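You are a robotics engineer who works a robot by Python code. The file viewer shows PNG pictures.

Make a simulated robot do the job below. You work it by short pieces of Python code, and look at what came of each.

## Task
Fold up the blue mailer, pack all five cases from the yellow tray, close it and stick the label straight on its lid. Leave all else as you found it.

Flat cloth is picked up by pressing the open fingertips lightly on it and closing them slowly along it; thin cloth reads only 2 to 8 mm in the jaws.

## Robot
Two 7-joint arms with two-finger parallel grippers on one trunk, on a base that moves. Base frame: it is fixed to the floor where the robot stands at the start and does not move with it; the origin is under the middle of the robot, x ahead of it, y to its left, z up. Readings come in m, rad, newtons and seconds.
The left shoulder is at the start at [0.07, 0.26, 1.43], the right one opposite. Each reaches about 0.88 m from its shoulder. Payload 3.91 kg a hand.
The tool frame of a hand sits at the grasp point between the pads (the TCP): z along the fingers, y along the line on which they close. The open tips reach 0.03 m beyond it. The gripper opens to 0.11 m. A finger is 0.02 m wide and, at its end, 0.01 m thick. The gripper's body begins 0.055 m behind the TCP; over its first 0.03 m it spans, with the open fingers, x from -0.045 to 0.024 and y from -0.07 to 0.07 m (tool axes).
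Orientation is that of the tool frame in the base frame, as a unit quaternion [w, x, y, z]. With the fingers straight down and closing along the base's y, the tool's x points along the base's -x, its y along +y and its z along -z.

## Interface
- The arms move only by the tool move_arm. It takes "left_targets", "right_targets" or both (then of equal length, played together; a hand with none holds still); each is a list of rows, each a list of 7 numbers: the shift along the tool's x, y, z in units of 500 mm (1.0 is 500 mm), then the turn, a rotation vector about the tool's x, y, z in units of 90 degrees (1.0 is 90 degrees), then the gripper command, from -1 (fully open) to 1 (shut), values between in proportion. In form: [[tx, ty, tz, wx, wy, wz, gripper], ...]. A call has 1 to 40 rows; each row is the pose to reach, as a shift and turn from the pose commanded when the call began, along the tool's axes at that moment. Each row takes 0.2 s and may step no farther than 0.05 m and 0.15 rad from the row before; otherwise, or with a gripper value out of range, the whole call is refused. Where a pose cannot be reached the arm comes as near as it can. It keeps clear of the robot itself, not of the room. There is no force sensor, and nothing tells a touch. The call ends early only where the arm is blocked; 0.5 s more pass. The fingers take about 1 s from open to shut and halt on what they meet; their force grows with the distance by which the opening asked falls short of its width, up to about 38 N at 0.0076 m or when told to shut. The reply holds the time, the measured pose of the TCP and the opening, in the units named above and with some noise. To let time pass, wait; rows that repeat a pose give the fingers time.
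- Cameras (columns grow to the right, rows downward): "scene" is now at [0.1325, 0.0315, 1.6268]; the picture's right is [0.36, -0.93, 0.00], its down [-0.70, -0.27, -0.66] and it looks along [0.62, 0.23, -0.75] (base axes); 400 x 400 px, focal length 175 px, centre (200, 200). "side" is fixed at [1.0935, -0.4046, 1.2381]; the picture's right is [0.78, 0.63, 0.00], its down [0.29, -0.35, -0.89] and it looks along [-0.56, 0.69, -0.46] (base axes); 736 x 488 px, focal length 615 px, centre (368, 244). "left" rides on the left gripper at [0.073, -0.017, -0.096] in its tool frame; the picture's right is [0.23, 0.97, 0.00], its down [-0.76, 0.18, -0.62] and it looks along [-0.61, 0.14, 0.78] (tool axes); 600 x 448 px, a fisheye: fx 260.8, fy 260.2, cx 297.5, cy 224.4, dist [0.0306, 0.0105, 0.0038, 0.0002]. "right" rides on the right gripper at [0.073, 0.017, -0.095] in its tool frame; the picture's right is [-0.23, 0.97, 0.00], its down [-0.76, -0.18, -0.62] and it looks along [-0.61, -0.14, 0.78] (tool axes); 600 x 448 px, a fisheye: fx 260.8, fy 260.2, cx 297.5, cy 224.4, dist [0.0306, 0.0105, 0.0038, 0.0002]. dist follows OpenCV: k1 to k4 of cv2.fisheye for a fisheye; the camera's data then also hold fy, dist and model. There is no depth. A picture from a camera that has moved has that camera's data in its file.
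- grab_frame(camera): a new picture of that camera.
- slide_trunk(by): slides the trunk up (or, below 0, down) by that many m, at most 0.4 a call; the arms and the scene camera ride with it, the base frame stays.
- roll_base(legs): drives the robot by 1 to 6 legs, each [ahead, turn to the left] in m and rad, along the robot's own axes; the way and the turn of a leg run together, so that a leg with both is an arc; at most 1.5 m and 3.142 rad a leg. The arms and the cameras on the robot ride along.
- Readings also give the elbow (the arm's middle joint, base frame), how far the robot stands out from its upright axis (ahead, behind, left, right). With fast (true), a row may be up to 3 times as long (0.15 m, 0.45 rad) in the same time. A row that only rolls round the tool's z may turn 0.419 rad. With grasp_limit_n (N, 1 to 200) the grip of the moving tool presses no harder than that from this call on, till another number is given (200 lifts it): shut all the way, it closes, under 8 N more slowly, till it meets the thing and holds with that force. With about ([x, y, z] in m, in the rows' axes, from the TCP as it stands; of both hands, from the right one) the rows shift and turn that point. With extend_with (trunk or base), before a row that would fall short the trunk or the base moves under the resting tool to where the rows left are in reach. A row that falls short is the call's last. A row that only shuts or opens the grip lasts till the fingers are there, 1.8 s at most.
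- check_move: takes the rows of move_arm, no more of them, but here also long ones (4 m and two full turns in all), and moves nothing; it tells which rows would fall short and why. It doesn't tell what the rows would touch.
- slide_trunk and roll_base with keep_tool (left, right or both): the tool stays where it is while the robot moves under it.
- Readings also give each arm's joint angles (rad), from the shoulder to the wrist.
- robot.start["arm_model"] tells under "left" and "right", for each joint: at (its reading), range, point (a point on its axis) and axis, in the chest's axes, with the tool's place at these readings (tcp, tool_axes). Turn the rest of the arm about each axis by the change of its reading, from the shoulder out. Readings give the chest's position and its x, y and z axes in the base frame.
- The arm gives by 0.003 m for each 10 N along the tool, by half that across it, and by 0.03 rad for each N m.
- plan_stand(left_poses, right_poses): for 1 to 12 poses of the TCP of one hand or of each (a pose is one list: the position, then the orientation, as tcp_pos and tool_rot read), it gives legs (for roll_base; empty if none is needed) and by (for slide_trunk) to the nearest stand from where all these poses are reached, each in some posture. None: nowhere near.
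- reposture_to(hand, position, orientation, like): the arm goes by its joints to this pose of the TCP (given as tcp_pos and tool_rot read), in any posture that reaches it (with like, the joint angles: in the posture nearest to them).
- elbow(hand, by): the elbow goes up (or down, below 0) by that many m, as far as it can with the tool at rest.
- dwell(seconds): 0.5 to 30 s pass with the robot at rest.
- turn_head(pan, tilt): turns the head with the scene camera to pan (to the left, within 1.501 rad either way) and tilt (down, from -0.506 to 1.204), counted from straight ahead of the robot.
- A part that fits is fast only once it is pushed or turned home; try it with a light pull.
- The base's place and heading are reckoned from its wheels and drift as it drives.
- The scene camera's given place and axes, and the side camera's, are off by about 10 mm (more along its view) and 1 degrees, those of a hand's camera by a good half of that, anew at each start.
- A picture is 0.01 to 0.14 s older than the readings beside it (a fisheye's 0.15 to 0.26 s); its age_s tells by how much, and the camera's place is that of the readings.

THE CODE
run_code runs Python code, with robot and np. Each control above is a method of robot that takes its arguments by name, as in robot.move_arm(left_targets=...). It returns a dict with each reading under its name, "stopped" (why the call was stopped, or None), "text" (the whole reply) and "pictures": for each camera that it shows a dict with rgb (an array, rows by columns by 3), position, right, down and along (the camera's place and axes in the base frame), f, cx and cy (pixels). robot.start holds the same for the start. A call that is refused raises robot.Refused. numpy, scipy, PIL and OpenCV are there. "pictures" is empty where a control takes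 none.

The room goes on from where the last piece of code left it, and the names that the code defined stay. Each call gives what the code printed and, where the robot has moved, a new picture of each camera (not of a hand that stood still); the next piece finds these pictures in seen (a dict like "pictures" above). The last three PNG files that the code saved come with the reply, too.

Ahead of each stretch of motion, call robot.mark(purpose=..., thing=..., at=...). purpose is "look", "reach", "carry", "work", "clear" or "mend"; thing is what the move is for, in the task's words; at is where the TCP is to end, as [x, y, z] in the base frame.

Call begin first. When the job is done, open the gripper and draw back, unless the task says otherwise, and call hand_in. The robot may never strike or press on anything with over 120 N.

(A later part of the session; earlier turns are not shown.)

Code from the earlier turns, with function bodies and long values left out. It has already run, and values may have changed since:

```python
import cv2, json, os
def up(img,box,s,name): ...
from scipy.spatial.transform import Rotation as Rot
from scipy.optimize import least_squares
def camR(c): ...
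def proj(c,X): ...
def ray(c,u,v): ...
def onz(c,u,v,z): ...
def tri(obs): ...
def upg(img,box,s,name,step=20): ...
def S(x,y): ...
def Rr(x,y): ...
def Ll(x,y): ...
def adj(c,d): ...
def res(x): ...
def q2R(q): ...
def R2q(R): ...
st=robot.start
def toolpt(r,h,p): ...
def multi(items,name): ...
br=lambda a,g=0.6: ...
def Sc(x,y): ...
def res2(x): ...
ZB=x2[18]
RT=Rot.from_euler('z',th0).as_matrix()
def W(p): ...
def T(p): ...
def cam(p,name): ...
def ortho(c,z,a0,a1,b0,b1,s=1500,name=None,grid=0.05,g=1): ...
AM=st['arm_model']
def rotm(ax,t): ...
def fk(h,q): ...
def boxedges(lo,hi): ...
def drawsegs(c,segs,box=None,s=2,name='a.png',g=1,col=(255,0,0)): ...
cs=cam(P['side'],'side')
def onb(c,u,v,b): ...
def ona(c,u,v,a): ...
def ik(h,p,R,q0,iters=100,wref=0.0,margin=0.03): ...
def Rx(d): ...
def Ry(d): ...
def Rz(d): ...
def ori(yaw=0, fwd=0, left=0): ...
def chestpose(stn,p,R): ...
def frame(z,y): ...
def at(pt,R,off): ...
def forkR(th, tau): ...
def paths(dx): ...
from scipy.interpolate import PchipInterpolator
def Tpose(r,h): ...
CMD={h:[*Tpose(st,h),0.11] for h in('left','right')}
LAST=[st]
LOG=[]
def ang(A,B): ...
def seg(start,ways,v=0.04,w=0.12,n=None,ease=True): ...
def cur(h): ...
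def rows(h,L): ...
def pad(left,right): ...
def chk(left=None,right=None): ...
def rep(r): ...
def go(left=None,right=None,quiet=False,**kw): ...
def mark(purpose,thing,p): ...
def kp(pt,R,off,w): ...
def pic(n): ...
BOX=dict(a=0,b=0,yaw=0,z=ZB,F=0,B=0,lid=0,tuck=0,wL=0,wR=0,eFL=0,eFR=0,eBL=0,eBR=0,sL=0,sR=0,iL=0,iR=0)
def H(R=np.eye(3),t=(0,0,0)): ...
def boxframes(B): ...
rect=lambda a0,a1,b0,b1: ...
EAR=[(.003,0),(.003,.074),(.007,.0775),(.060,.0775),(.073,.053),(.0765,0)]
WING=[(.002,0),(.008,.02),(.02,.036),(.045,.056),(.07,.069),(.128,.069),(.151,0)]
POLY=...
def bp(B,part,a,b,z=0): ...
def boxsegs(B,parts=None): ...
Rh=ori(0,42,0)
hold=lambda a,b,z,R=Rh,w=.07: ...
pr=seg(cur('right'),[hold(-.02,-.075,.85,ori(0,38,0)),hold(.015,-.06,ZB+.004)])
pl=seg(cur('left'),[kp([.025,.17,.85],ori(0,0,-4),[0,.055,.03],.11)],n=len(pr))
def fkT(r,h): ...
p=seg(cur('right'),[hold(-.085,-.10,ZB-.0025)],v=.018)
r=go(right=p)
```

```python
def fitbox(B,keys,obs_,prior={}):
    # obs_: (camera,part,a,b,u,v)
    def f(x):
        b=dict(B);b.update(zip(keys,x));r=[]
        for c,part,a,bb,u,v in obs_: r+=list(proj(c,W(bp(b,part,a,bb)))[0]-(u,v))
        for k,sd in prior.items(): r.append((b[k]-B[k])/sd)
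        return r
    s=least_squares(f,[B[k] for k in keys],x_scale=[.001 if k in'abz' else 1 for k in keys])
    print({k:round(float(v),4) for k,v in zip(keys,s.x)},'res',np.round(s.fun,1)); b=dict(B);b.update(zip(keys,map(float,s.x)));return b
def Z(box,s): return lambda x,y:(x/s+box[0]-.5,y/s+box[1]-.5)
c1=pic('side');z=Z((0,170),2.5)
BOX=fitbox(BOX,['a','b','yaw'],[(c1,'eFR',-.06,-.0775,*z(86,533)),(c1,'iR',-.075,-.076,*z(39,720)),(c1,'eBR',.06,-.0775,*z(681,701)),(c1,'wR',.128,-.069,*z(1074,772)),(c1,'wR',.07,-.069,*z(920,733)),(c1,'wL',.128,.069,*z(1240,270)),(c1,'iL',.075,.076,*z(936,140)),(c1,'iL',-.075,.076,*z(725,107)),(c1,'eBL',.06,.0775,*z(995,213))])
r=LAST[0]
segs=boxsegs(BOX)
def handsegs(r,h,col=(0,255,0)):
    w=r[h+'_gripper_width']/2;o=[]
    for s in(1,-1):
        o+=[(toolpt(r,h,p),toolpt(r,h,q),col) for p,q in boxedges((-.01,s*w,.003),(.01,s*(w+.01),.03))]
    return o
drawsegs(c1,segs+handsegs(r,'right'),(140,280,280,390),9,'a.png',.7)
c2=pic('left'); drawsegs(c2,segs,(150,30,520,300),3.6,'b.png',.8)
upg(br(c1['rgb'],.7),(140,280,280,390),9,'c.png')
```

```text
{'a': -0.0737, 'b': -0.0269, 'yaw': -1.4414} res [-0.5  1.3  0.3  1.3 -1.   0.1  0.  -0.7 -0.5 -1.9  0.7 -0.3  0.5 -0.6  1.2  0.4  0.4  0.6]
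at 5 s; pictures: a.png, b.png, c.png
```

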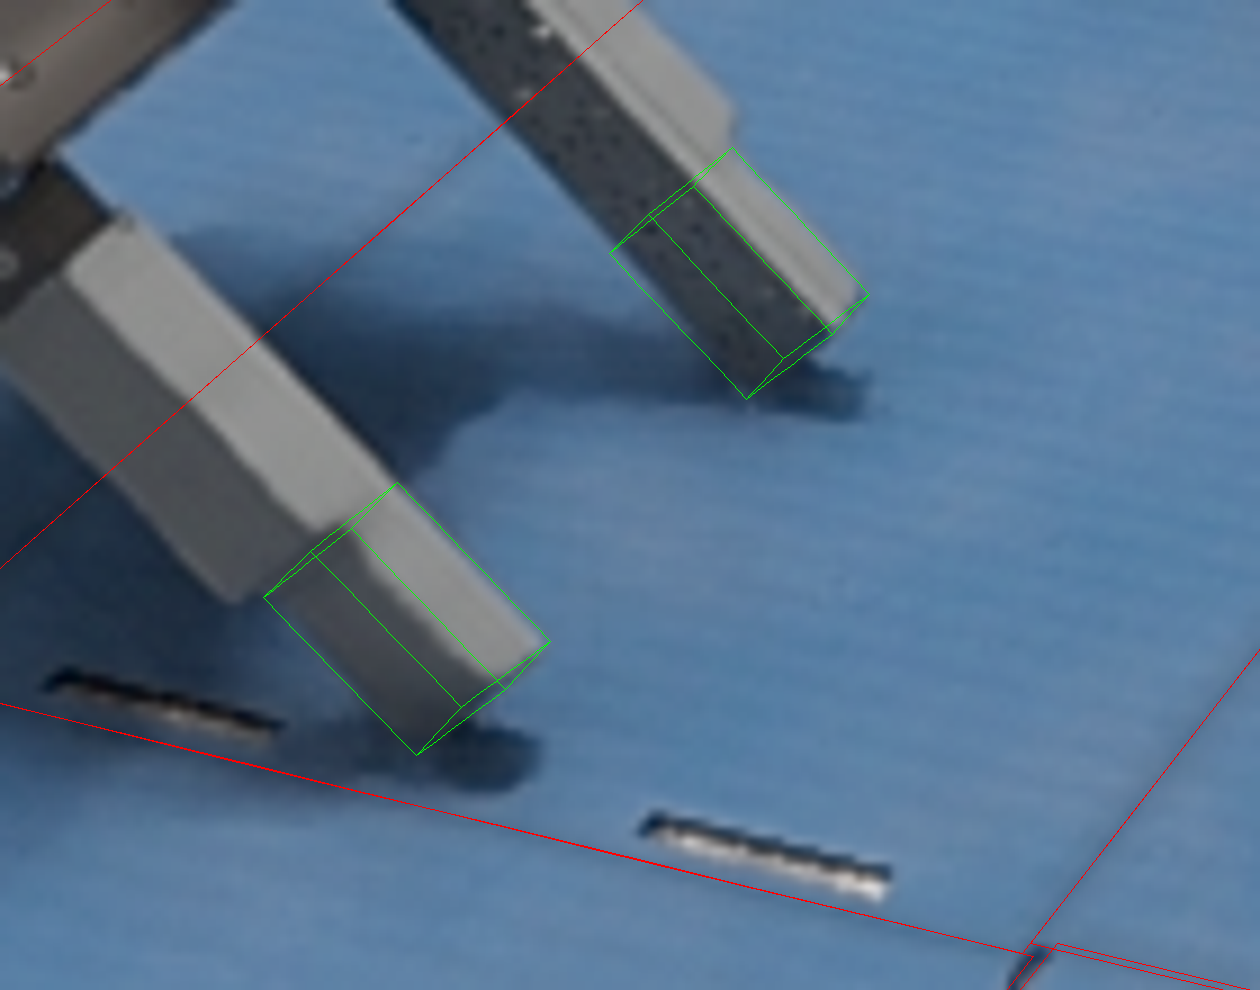

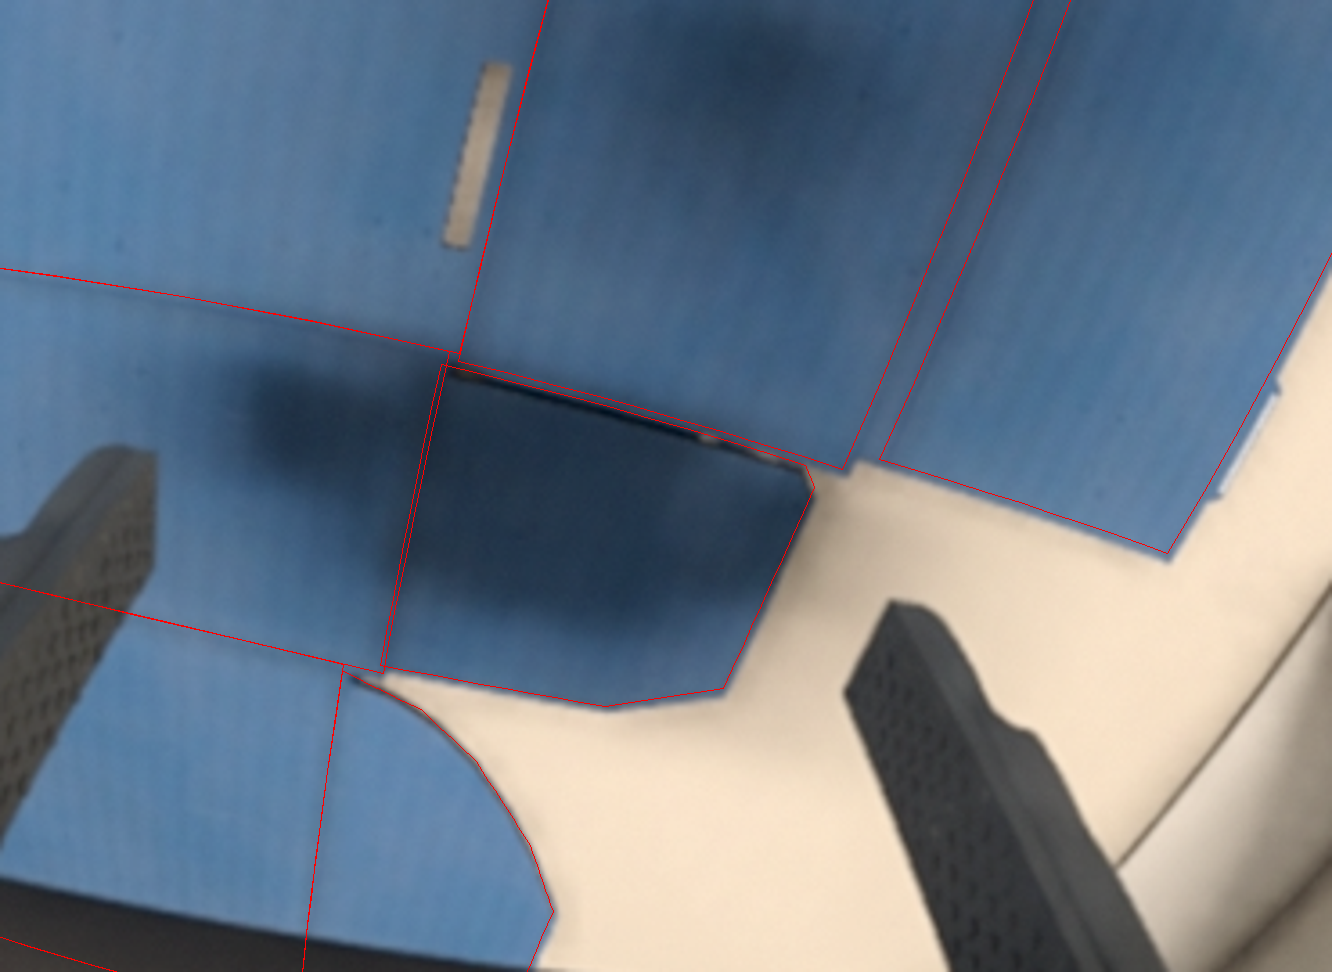

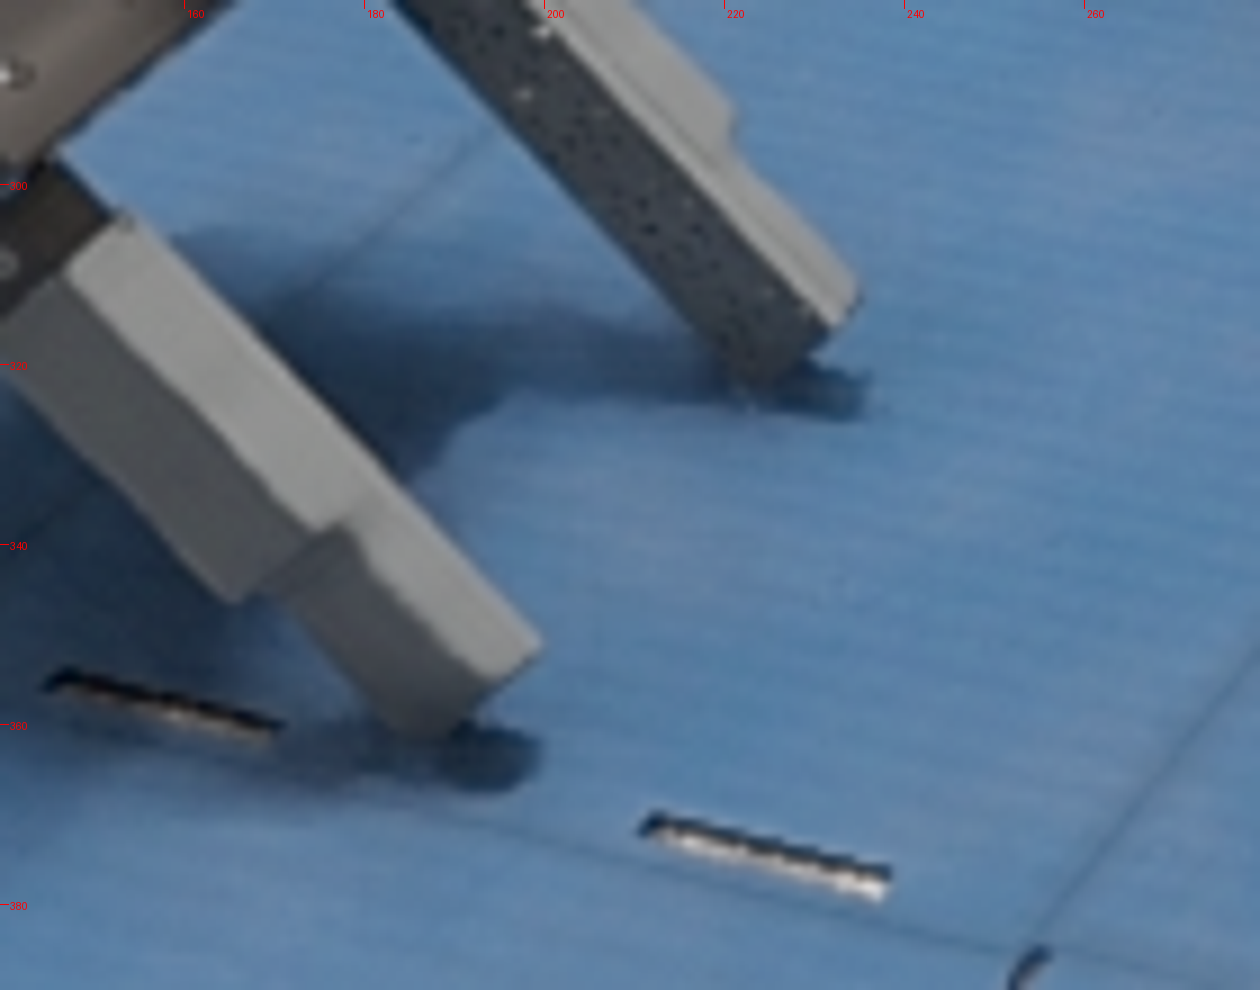

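```python
ZT=0.7995; BOX['z']=0.802
from matplotlib.path import Path as MPath
```

```text
Traceback (most recent call last):
  File "code15", line 3, in <module>
    from matplotlib.path import Path as MPath
ModuleNotFoundError: No module named 'matplotlib'
at 5 s; pictures: none, as the robot has not moved
```

```python
ZT=0.7995; BOX['z']=0.802
def polypts(pl,d=.005):
    pl=np.array(pl,np.float32);lo=pl.min(0);hi=pl.max(0);o=[]
    for a in np.arange(lo[0],hi[0],d):
        for b in np.arange(lo[1],hi[1],d):
            if cv2.pointPolygonTest(pl*1000,(float(a*1000),float(b*1000)),False)>0:o.append((a,b))
    for i in range(len(pl)):
        n=int(np.linalg.norm(pl[i]-pl[i-1])/.003)+2;o+=list(pl[i-1]+np.linspace(0,1,n)[:,None]*(pl[i]-pl[i-1]))
    o=np.array(o);return np.c_[o,np.full(len(o),-.0012),np.ones(len(o))]
PP={k:polypts(v) for k,v in POLY.items()}
def boxpts(B): f=boxframes(B);return {k:(PP[k]@f[k].T)[:,:3] for k in PP}
g=np.mgrid[0:1:40j,0:1:50j].reshape(2,-1).T
CARD=np.array([-.008,.305,.80])+g[:,:1]*[.152,0,.263]+g[:,1:]*[.011,.42,0]
CARD=np.r_[CARD,np.array([-.005,.305,.802])+g[:,:1]*[.19,0,0]+g[:,1:]*[.011,.42,0]]
g3=np.mgrid[0:1:12j,0:1:12j,0:1:8j].reshape(3,-1).T
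STAND=np.array([.289,.286,.80])+g3*[.109,.117,.069]
TAB=np.c_[np.mgrid[-.153:.5:.008,-.47:.87:.008].reshape(2,-1).T];TAB=np.c_[TAB,np.full(len(TAB),ZT)]
def handboxes(h,w):
    s=-1 if h=='left' else 1;w=w/2
    b={'body':((-.024,-.059,-.075),(.024,.059,-.055)),'motor':((-.045,-.02,-.092),(-.02,.02,-.055)),'body2':((-.028,-.054,-.105),(.028,.054,-.072)),'neck':((-.04,-.04,-.16),(.04,.04,-.10)),'wrist':((-.055,-.055,-.24),(.055,.055,-.14)),'cam':((.06,s*.019-.02,-.132),(.103,s*.019+.02,-.088)),
       'f+':((-.01,w,.003),(.01,w+.01,.03)),'f-':((-.01,-w-.01,.003),(.01,-w,.03)),'F+':((-.011,w,-.055),(.011,w+.017,.003)),'F-':((-.011,-w-.017,-.055),(.011,-w,.003))}
    return b
def sdbox(X,lo,hi):
    c=(np.array(lo)+hi)/2;e=(np.array(hi)-lo)/2;d=np.abs(X-c)-e
    return np.linalg.norm(np.maximum(d,0),axis=1)+np.minimum(d.max(1),0)
def clear(h,pose,obst,lim=.012):
    p,R,w=pose;o=[]
    for k,X in obst.items():
        Y=(X-p)@R;Y=Y[np.linalg.norm(Y,axis=1)<.3]
        if len(Y)==0: continue
        ds={n:sdbox(Y,*b).min() for n,b in handboxes(h,w).items()}
        o+=['%s:%s %.0f'%(k,n,d*1000) for n,d in ds.items() if d<lim]
    return o
def handpts(h,pose):
    p,R,w=pose;gg=np.mgrid[0:1:5j,0:1:7j,0:1:5j].reshape(3,-1).T
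    return np.concatenate([(np.array(lo)+gg*(np.array(hi)-lo))@R.T+p for lo,hi in handboxes(h,w).values()])
def BF(B,p,R=None):
    M=boxframes(B)['floor']; q=M[:3,:3]@np.array(p,float)+M[:3,3]
    return q if R is None else (q,M[:3,:3]@R)
def bk(B,pt,R,off,w): q,Q=BF(B,pt,R); return kp(q,Q,off,w)
def scoop(phi,tau,s,dl,fw=0,w=.03,a=.1205,dz=0):
    ph=np.radians(phi);R=ori(0,fw,-tau)
    E=np.array([a,.1225+.0775*np.cos(ph)+.001*np.sin(ph),-.00125+.0775*np.sin(ph)+dz])
    return bk(BOX,E+s*R[:,2]-dl*R[:,1],R,[0,w/2,.03],w)
zh=np.array([.24,-.75,-.616]);zh/=np.linalg.norm(zh)
def forkL(th,w=.007,r=.036,l=.030):
    t=np.radians(th);nb=Ry(-th)@[0,0,1.]
    zz=zh; ph=np.arctan2(zh@nb,zh[1]); ph=np.arctan((zh@nb)/zh[1])
    if ph<0: zz=zh-nb*(zh@nb); ph=0
    n=Ry(-th)@np.array([0,-np.sin(ph),np.cos(ph)])
    R=frame(zz,-n)
    p=np.array([.0815,0,-.00125])+Ry(-th)@np.array([r,.1225+l*np.cos(ph),l*np.sin(ph)])
    return bk(BOX,p,R,[0,0,.03],w),np.degrees(ph)
q=np.array(LAST[0]['left_joint angles'])
def ikT(h,pose,q):
    r=LAST[0];A=np.array(r['chest axes']).T
    return ik(h,A.T@(W(pose[0])-r['chest position']),A.T@RT@pose[1],q)
for ph,ta,s,dl in[(0,5,.001,.003),(10,12,.002,.003),(20,25,.003,.002),(30,40,.015,0)]:
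    k=scoop(ph,ta,s,dl);q,e=ikT('left',k,q);print(ph,'%.3f'%e,np.round(q,2),clear('left',k,{**boxpts({**BOX,'eBL':ph}),'card':CARD,'tab':TAB},.004))
for th in(0,20,40,60,80,90,100,110,120,130):
    k,ph=forkL(th);q,e=ikT('left',k,q);B={**BOX,'B':th,'eBL':ph};o=boxpts(B);oo=dict(o);del oo['eBL']
    print(th,round(ph),'%.3f'%e,np.round(q,2),'eartip %.3f'%(bp(B,'eBL',.005,.0775)[2]-BOX['z']),clear('left',k,{**oo,'card':CARD,'tab':TAB},.015),'|',clear('right',cur('right'),{k_:o[k_] for k_ in('B','lid','tuck','wR')}))
```

```text
0 0.000 [ 0.63 -0.09  0.09  0.64  0.12 -1.24  0.21] ['eBL:f+ -1', 'eBL:f- 2', 'tab:f+ 0', 'tab:f- 3']
10 0.000 [ 0.57 -0.1   0.24  0.8   0.04 -1.31  0.15] ['eBL:f+ -2']
20 0.000 [ 0.56 -0.15  0.57  0.89 -0.13 -1.36  0.04] ['eBL:f+ -2']
30 0.000 [ 0.63 -0.15  0.94  0.79 -0.31 -1.37 -0.08] ['eBL:f+ 0', 'card:wrist -16']
0 39 0.000 [ 0.58 -0.23  1.24  0.79 -0.51 -1.15 -0.14] eartip 0.049 ['card:wrist -3', 'tab:f+ 8'] | []
20 41 0.000 [ 0.55 -0.25  1.2   0.88 -0.66 -1.18 -0.24] eartip 0.050 ['card:wrist 9'] | []
40 40 0.000 [ 0.51 -0.26  1.15  0.95 -0.8  -1.18 -0.35] eartip 0.041 [] | []
60 35 0.000 [ 0.46 -0.25  1.09  0.98 -0.92 -1.14 -0.49] eartip 0.026 [] | []
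80 25 0.000 [ 0.41 -0.21  0.99  0.98 -1.01 -1.07 -0.69] eartip 0.011 [] | []
90 18 0.000 [ 0.39 -0.19  0.93  0.98 -1.04 -1.02 -0.83] eartip 0.005 [] | []
100 10 0.000 [ 0.37 -0.16  0.85  0.97 -1.06 -0.96 -0.98] eartip 0.003 [] | []
110 1 0.000 [ 0.35 -0.13  0.78  0.97 -1.07 -0.9  -1.14] eartip 0.004 ['wL:motor 14'] | []
120 0 0.000 [ 0.28 -0.15  0.75  1.03 -1.05 -0.77 -1.3 ] eartip 0.004 ['wL:motor 15', 'tab:cam 13'] | []
130 0 0.000 [ 0.23 -0.15  0.75  1.01 -1.03 -0.61 -1.48] eartip 0.004 ['sL:f- 13', 'tab:cam 2', 'tab:f- 14'] | []
at 5 s; pictures: none, as the robot has not moved
```

```python
def forkL(th,w=.007,r=.044,l=.034):
    za=np.interp(th,[0,30,70],[.47,.42,.24]); zh=np.array([za,-.773*np.sqrt(1-za**2),-.635*np.sqrt(1-za**2)])
    nb=Ry(-th)@[0,0,1.]
    zz=zh; ph=np.arctan((zh@nb)/zh[1])
    if ph<0: zz=zh-nb*(zh@nb); ph=0
    n=Ry(-th)@np.array([0,-np.sin(ph),np.cos(ph)])
    R=frame(zz,-n); r=r+np.interp(th,[0,60],[.008,0])
    p=np.array([.0815,0,-.00125])+Ry(-th)@np.array([r,.1225+l*np.cos(ph),l*np.sin(ph)])
    return bk(BOX,p,R,[0,0,.03],w),np.degrees(ph)
SC=[(0,5,.00125,.003,0),(4,7,.00125,.003,0),(10,12,.002,.003,4),(20,25,.005,.002,15),(30,39,.02,0,26)]
q=np.array(LAST[0]['left_joint angles'])
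for s_ in SC:
    k=scoop(*s_,a=.118);q,e=ikT('left',k,q);print(s_[0],'%.3f'%e,np.round(q,2),clear('left',k,{**boxpts({**BOX,'eBL':s_[0]}),'card':CARD,'tab':TAB},.004),clear('left',k,{'card':CARD},.04))
for th in(0,20,40,60,80,90,100,110,120,130):
    k,ph=forkL(th);q,e=ikT('left',k,q);B={**BOX,'B':th,'eBL':ph};o=boxpts(B);oo=dict(o);del oo['eBL']
    print(th,round(ph),'%.3f'%e,np.round(q,2),'eartip %.3f'%(bp(B,'eBL',.005,.0775)[2]-BOX['z']),clear('left',k,{**oo,'tab':TAB},.015),clear('left',k,{'card':CARD},.04))
k0=scoop(0,5,.00125,-.005,a=.118); k0u=scoop(0,5,.00125,-.006,a=.118,dz=.012)
pa=seg(cur('left'),[k0u,k0],v=.02)
print(len(pa),k0[0]); chk(pa+seg(k0,[scoop(*s_,a=.118) for s_ in SC]+[forkL(t)[0] for t in range(0,121,15)],v=.03,w=.14))
```

```text
0 0.000 [ 0.62 -0.09  0.09  0.66  0.12 -1.25  0.21] ['eBL:f+ -1', 'eBL:f- 2', 'tab:f+ -0', 'tab:f- 3'] []
4 0.000 [ 0.59 -0.09  0.13  0.73  0.1  -1.28  0.19] ['eBL:f+ -1'] []
10 0.000 [ 0.51 -0.12  0.21  0.91  0.05 -1.28  0.16] ['eBL:f+ -2'] []
20 0.000 [ 0.39 -0.23  0.52  1.15 -0.19 -1.17  0.11] ['eBL:f+ -2'] ['card:wrist 40']
30 0.000 [ 0.38 -0.29  0.84  1.13 -0.53 -0.94  0.17] ['eBL:f+ 0', 'eBL:F+ 2'] ['card:wrist 34']
0 39 0.000 [ 0.45 -0.22  1.02  0.85 -0.71 -0.78  0.18] eartip 0.049 ['tab:f+ 10'] ['card:neck 37', 'card:wrist 16']
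20 45 0.000 [ 0.4  -0.23  0.92  0.98 -0.81 -0.83  0.09] eartip 0.053 [] ['card:wrist 31']
40 44 0.000 [ 0.36 -0.21  0.85  1.04 -0.92 -0.88  0.01] eartip 0.044 [] []
60 37 0.000 [ 0.36 -0.14  0.77  1.02 -1.04 -0.9  -0.11] eartip 0.027 [] []
80 25 0.000 [ 0.34 -0.08  0.66  1.   -1.11 -0.84 -0.35] eartip 0.011 [] []
90 18 0.000 [ 0.32 -0.05  0.6   1.01 -1.11 -0.79 -0.5 ] eartip 0.005 [] []
100 10 0.000 [ 0.3  -0.03  0.53  1.02 -1.1  -0.74 -0.67] eartip 0.003 [] ['card:wrist 37', 'card:cam 38']
110 1 0.000 [ 0.28  0.    0.46  1.03 -1.09 -0.68 -0.85] eartip 0.004 ['wL:motor 14'] ['card:wrist 37', 'card:cam 25']
120 0 0.000 [ 0.21 -0.02  0.44  1.1  -1.02 -0.57 -1.02] eartip 0.004 ['wL:motor 14'] ['card:cam 26']
130 0 0.000 [ 0.15 -0.03  0.42  1.1  -0.96 -0.42 -1.21] eartip 0.004 ['tab:cam 8'] ['card:cam 26']
6 [0.0491 0.1626 0.8303]
check: every row is in reach
at 5 s; pictures: scene, side
```

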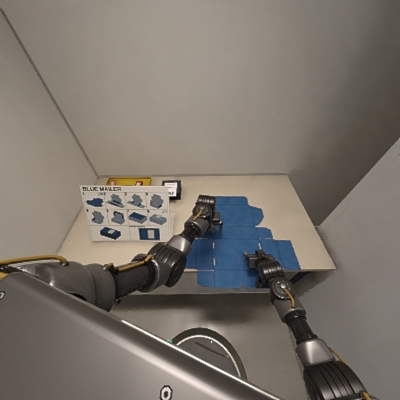

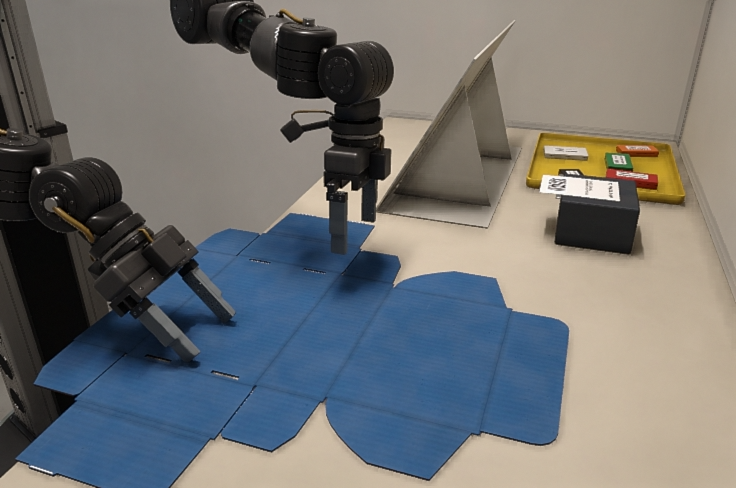

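```python
mark('reach','blue mailer',pa[-1][0])
r=go(pa)
c1=pic('side');c2=pic('left')
drawsegs(c1,boxsegs(BOX)+handsegs(r,'left'),(340,210,430,290),12,'a.png',.7)
drawsegs(c2,boxsegs(BOX)+handsegs(r,'left'),(220,120,400,260),7,'b.png',.6)
```

```text
t 7.0 stopped None chest z 1.4299
  left [0.0489 0.1629 0.8312] off mm [-0.3  0.3  0.9] deg [-0.1 -0.   0.1] w 0.0304 q [ 0.61 -0.08  0.1   0.68  0.14 -1.26  0.18] el [-0.22  0.28  1.14]
  right [-0.0971 -0.0999  0.8326] off mm [0.6 0.1 4.9] deg [ 0.  -0.6  0. ] w 0.07 q [ 0.22  0.04 -0.54  1.18 -0.01 -0.62  0.22] el [-0.52 -0.13  1.07]
at 7 s; pictures: scene, left, side, a.png, b.png
```

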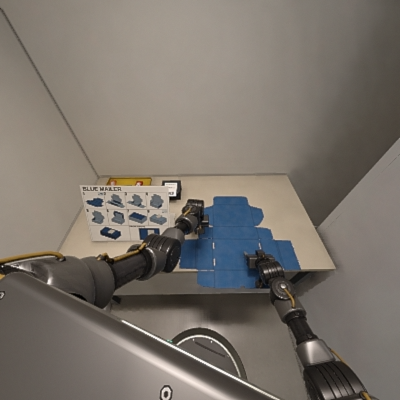

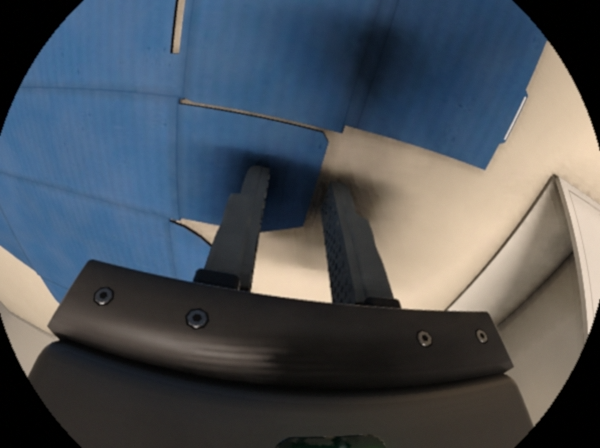

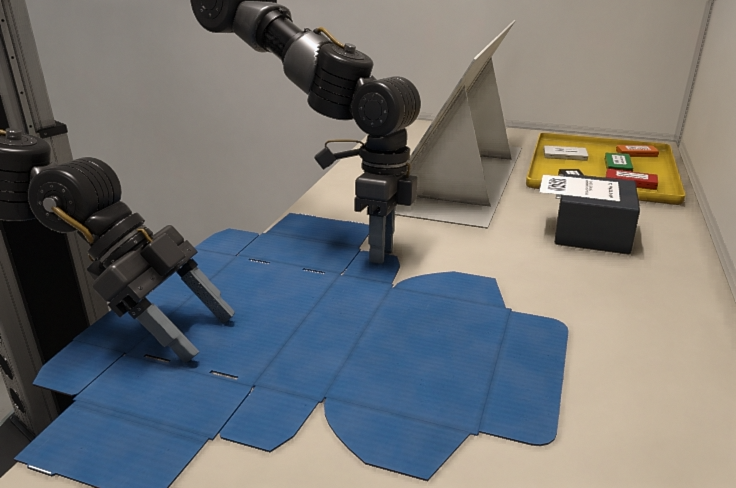

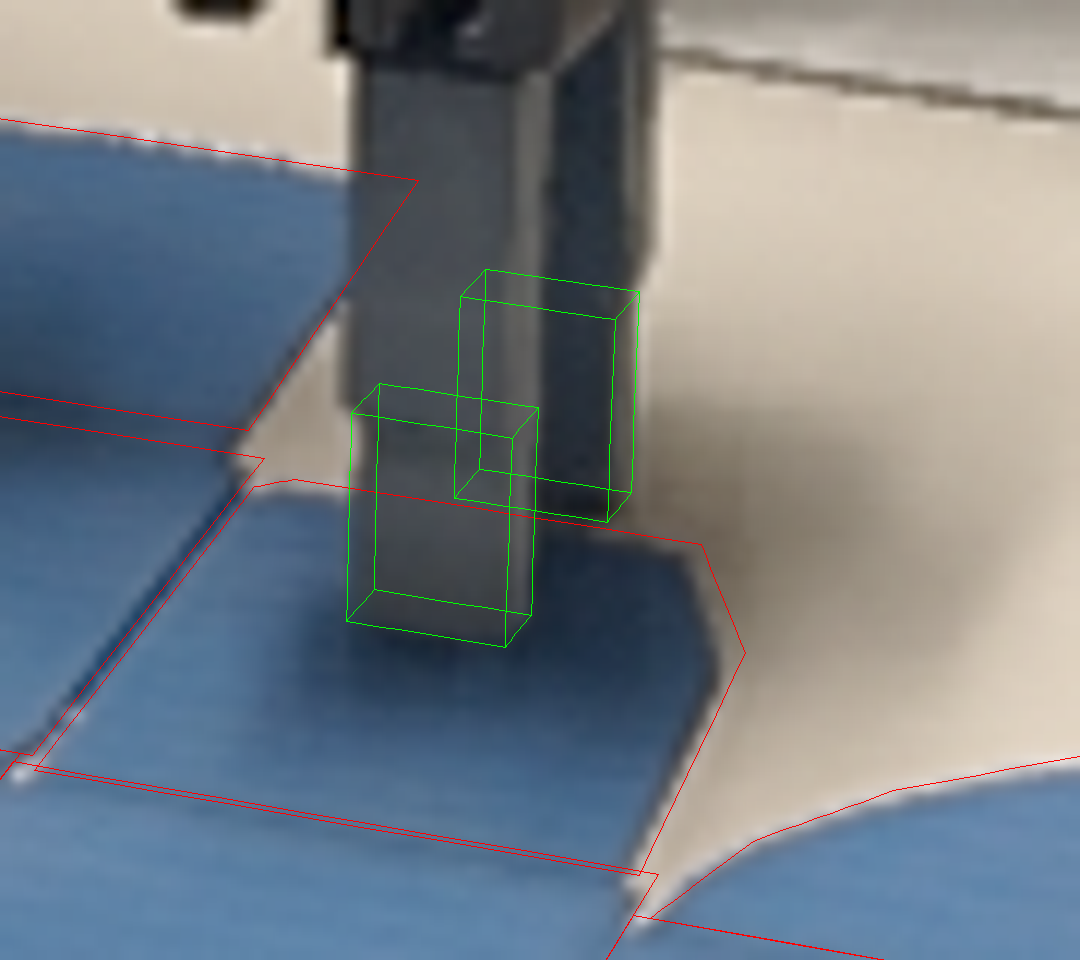

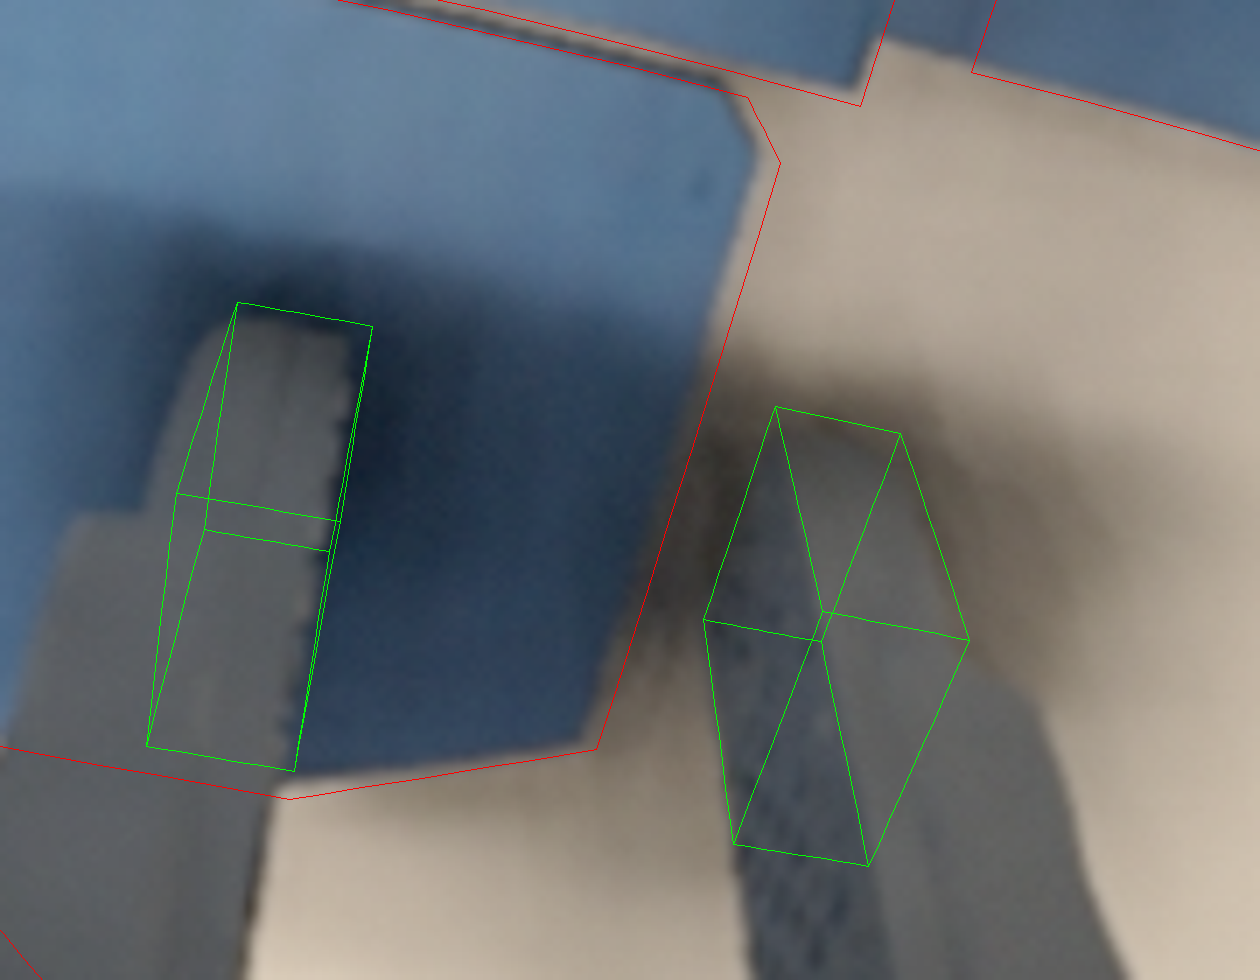

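```python
from scipy.ndimage import map_coordinates, gaussian_filter
TH=.0025
def blueness(c):
    f=c['rgb'].astype(float); return f[...,2]-f[...,0]
def edgefit(B,keys,cams_,parts=None,rng=4,it=3,prior={},verbose=True):
    samp=[]
    for k,pl in POLY.items():
        if parts and k not in parts: continue
        pl=np.array(pl);cen=pl.mean(0)
        for i in range(len(pl)):
            p,q=pl[i-1],pl[i];L=np.linalg.norm(q-p);n=int(L/.006)
            if n<1: continue
            t=(q-p)/L
            for u in (np.arange(n)+.5)/n: samp.append((k,p+u*(q-p),t,cen))
    def geo(b,c):
        f=boxframes(b);M=np.array([f[s[0]] for s in samp])
        def X(ab,z): return W(np.einsum('nij,nj->ni',M,np.c_[ab,np.full(len(ab),z),np.ones(len(ab))])[:,:3])
        ab=np.array([s[1] for s in samp]);t=np.array([s[2] for s in samp]);cen=np.array([s[3] for s in samp])
        u0=proj(c,X(ab,0));u1=proj(c,X(ab,-TH));ut=proj(c,X(ab+.002*t,0))-u0;uc=proj(c,X(cen,0))
        n=np.c_[ut[:,1],-ut[:,0]];n/=np.linalg.norm(n,axis=1)[:,None]+1e-9;n*=np.sign(((u0-uc)*n).sum(1))[:,None]
        return np.where((((u1-u0)*n).sum(1)>0)[:,None],u1,u0),n
    B0=dict(B)
    for _ in range(it):
        ob=[]
        for c in cams_:
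            f=c['rgb'].astype(float);Hh,Ww=f.shape[:2]
            u,n=geo(B,c);d=np.arange(-rng-2,rng+2.01,.25);Xs=u[:,None,:]+d[None,:,None]*n[:,None,:]
            pr=map_coordinates(f[...,0],[Xs[...,1],Xs[...,0]],order=1);pb=map_coordinates(f[...,2],[Xs[...,1],Xs[...,0]],order=1)
            ins=(pb[:,:4]/(pr[:,:4]+1)).mean(1)>1.35;out=((pb[:,-4:]/(pr[:,-4:]+1)).mean(1)<1.02)&(pr[:,-4:].mean(1)>pr[:,:4].mean(1)+25)
            ok=ins&out&(u[:,0]>5)&(u[:,0]<Ww-5)&(u[:,1]>5)&(u[:,1]<Hh-5)
            gr=np.diff(gaussian_filter(pr,(0,2)),axis=1);j=gr.argmax(1);dd=d[j]+.125;ok&=np.abs(dd)<rng
            ob.append((c,ok,u+dd[:,None]*n,n))
        def f_(x):
            b=dict(B);b.update(zip(keys,x));r=[((geo(b,c)[0]-m)*n).sum(1)[ok] for c,ok,m,n in ob]
            return np.concatenate(r+[[(b[k]-B0[k])/sd for k,sd in prior.items()]])
        s=least_squares(f_,[B[k] for k in keys],x_scale=[.001 if k in('a','b','z') else 1 for k in keys],loss='soft_l1',f_scale=.5,diff_step=None)
        B=dict(B);B.update(zip(keys,map(float,s.x)))
    if verbose: print({k:round(B[k],4) for k in keys},'n',len(s.fun),'med',round(float(np.median(np.abs(s.fun))),2))
    return B
B_0=edgefit({**BOX,'a':0,'b':0,'yaw':0},['a','b','yaw'],[cs])
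BOX=edgefit(BOX,['a','b','yaw'],[c1])
_=edgefit(BOX,['a','b','yaw'],[pic('side')])
_=edgefit(BOX,['a','b'],[c2],rng=6)
```

```text
{'a': 0.0002, 'b': -0.0008, 'yaw': -0.0101} n 319 med 0.38
{'a': -0.0741, 'b': -0.0286, 'yaw': -1.59} n 250 med 0.38
{'a': -0.0741, 'b': -0.0287, 'yaw': -1.5902} n 250 med 0.38
{'a': -0.0745, 'b': -0.0278} n 69 med 0.63
at 7 s; pictures: none, as the robot has not moved
```

```python
BOX['b']=-.028
k1=scoop(0,5,.00125,.003,a=.118,dz=-.001)
p=seg(cur('left'),[k1],n=2,ease=False)+[k1]+seg(k1,[scoop(*s_,a=.118) for s_ in SC[1:4]],v=.007,w=.09)
print(len(p))
mark('work','blue mailer',p[-1][0])
r=go(p)
c1=pic('side');c2=pic('left');B={**BOX,'eBL':20}
drawsegs(c1,boxsegs(B)+handsegs(r,'left'),(320,190,450,290),10,'a.png',.7)
drawsegs(c2,boxsegs(B),(150,60,450,300),4,'b.png',.6)
```

```text
10
t 10.4 stopped None chest z 1.4302
  left [0.043  0.1588 0.8558] off mm [ 0.3 -0.5 -0.5] deg [ 0.  -0.  -0.2] w 0.0303 q [ 0.37 -0.15  0.42  1.13 -0.37 -1.13  0.37] el [-0.3   0.29  1.09]
  right [-0.0979 -0.1004  0.8309] off mm [-0.3 -0.4  3.2] deg [-0.  -0.5 -0.4] w 0.0701 q [ 0.22  0.04 -0.54  1.19 -0.   -0.63  0.22] el [-0.52 -0.13  1.07]
at 10 s; pictures: scene, left, side, a.png, b.png
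```

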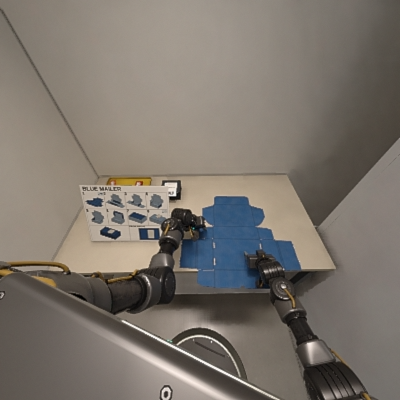

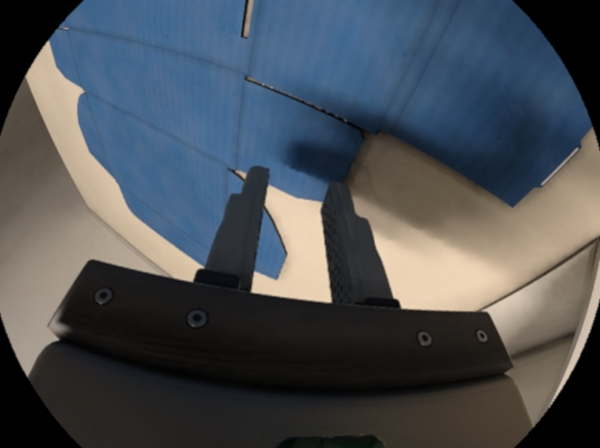

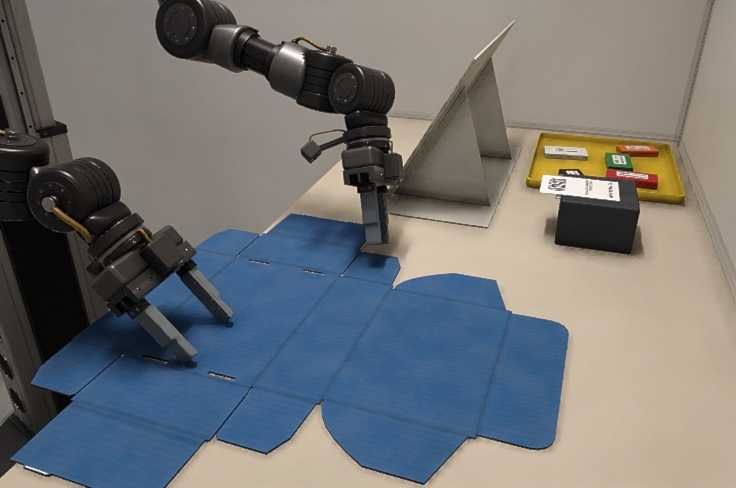

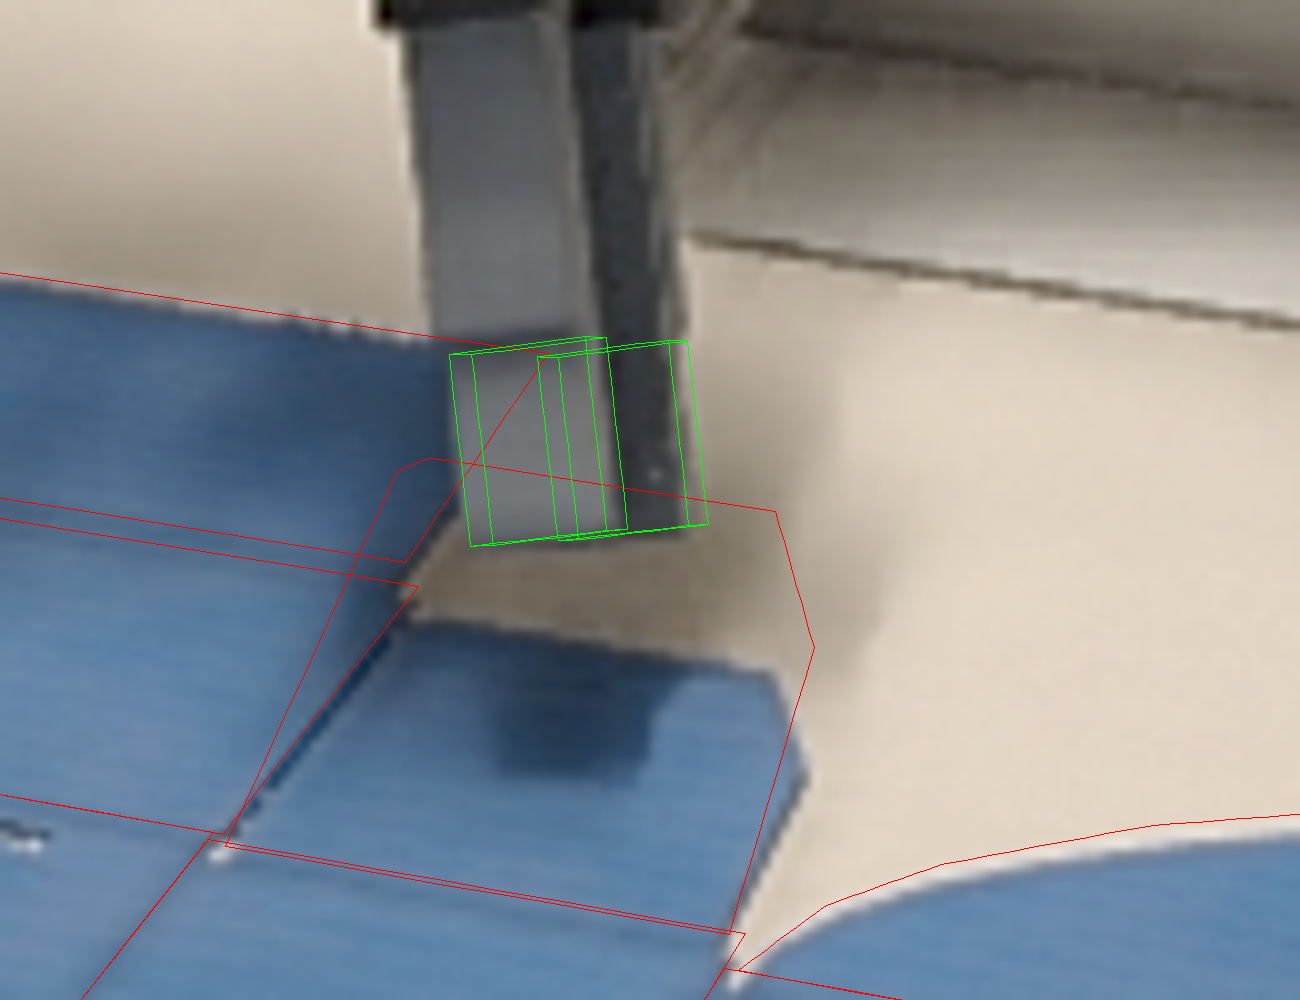

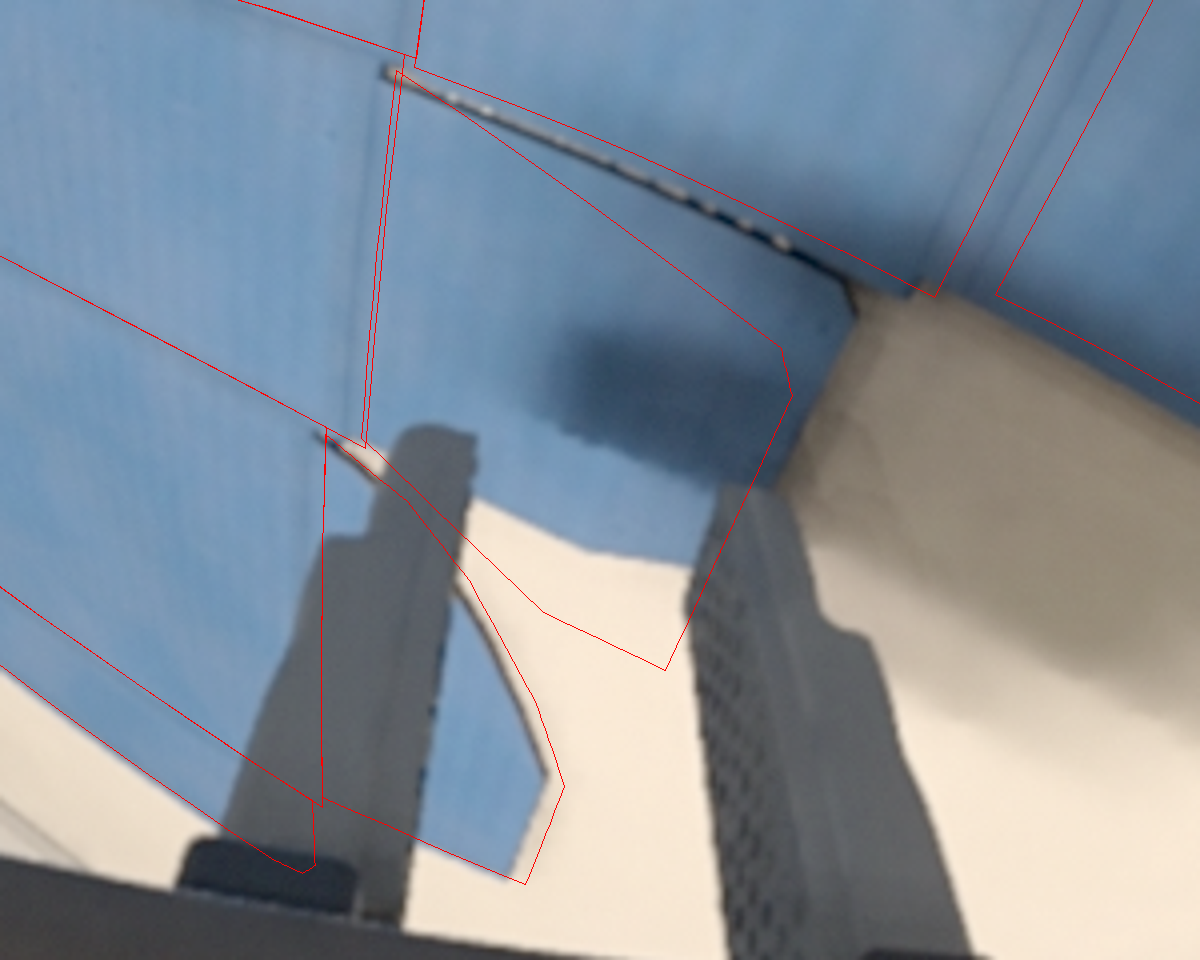

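```python
old=dict(BOX)
BOX=edgefit(BOX,['a','b','yaw'],[c1],rng=6)
_=edgefit(BOX,['a','b','eBL'],[c2],rng=6)
print(bp(BOX,'eBL',.037,.0775)-bp(old,'eBL',.037,.0775))
upg(br(c1['rgb'],.8),(190,330,580,488),3.5,'a.png')
c3=pic('right'); drawsegs(c3,boxsegs(BOX),None,2.2,'b.png',.6)
```

```text
{'a': -0.0741, 'b': -0.0307, 'yaw': -2.1631} n 247 med 0.39
{'a': -0.073, 'b': -0.0306, 'eBL': -0.9998} n 154 med 0.38
[ 0.0019 -0.0039  0.    ]
at 10 s; pictures: a.png, b.png
```

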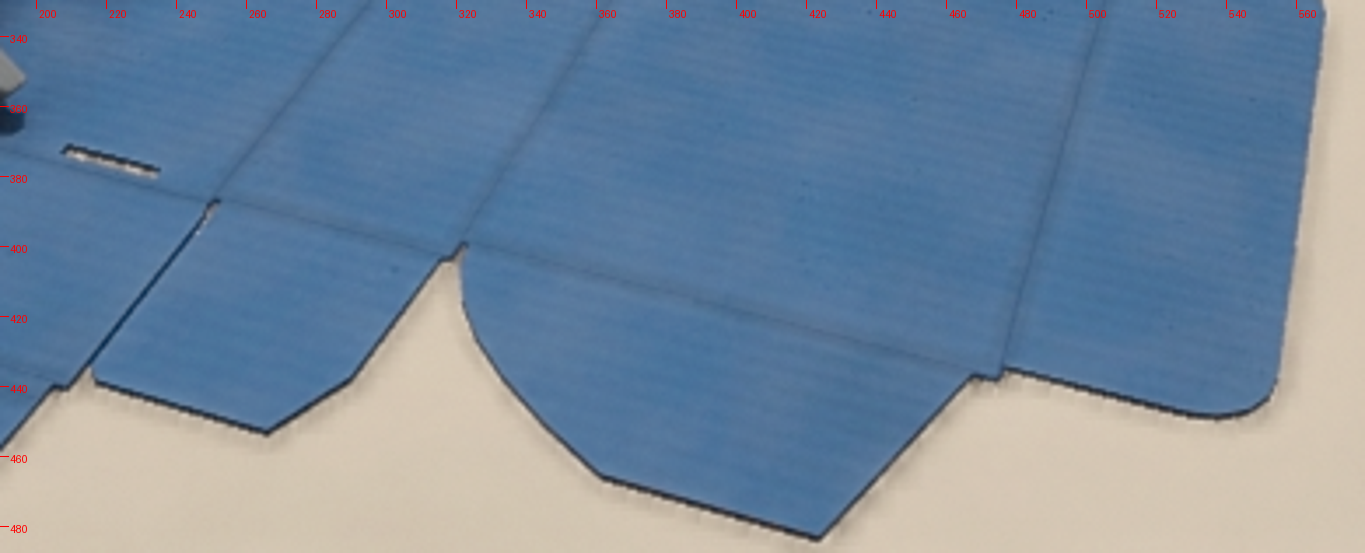

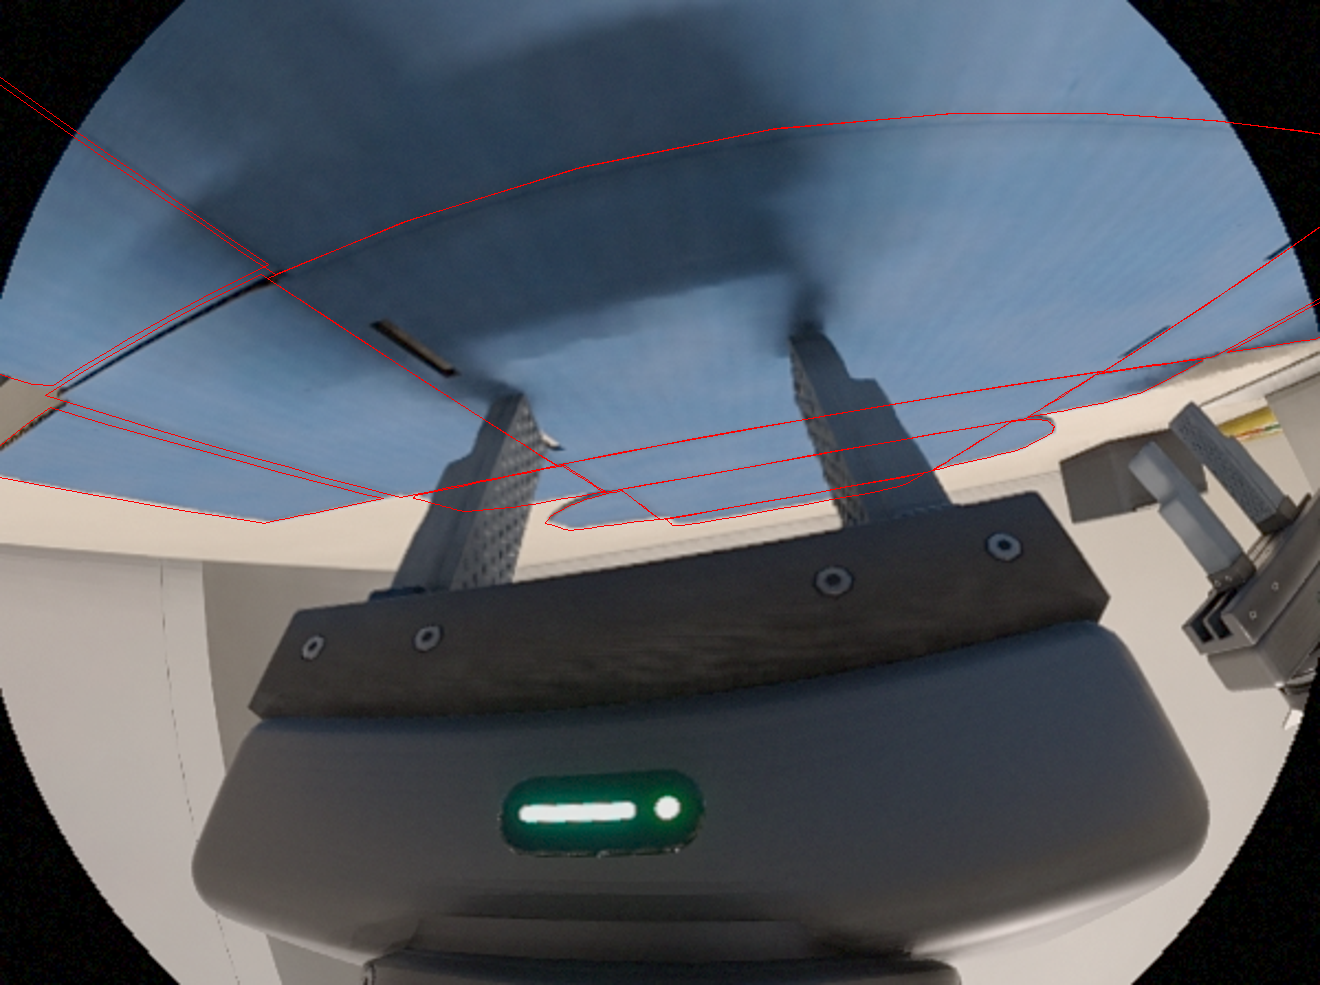

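```python
p=seg(cur('right'),[hold(-.087,-.10,ZB-.0055)],n=1)
p+=seg(p[-1],[hold(-.130,-.10,ZB-.0055)],v=.010)
mark('carry','blue mailer',p[-1][0])
r=go(right=p)
c1=pic('side')
for da in(-.03,-.036,-.042):
    B=edgefit({**BOX,'a':BOX['a']+da},['a','b','yaw'],[c1],rng=6)
drawsegs(c1,boxsegs(B),(0,170,570,488),2.5,'a.png')
```

```text
t 12.1 stopped None chest z 1.4302
  left [0.0432 0.1591 0.8556] off mm [ 0.5 -0.2 -0.7] deg [ 0.  -0.  -0.2] w 0.0303 q [ 0.37 -0.15  0.42  1.13 -0.37 -1.13  0.37] el [-0.3   0.29  1.09]
  right [-0.1395 -0.1012  0.8321] off mm [ 3.2 -1.2  7.4] deg [ 0.1 -1.3 -0. ] w 0.0701 q [ 0.11  0.09 -0.55  1.34  0.02 -0.65  0.21] el [-0.57 -0.14  1.06]
{'a': -0.1074, 'b': -0.0293, 'yaw': -2.7161} n 261 med 0.39
{'a': -0.1074, 'b': -0.0294, 'yaw': -2.7155} n 261 med 0.4
{'a': -0.1074, 'b': -0.0294, 'yaw': -2.7152} n 261 med 0.39
at 12 s; pictures: scene, right, side, a.png
```

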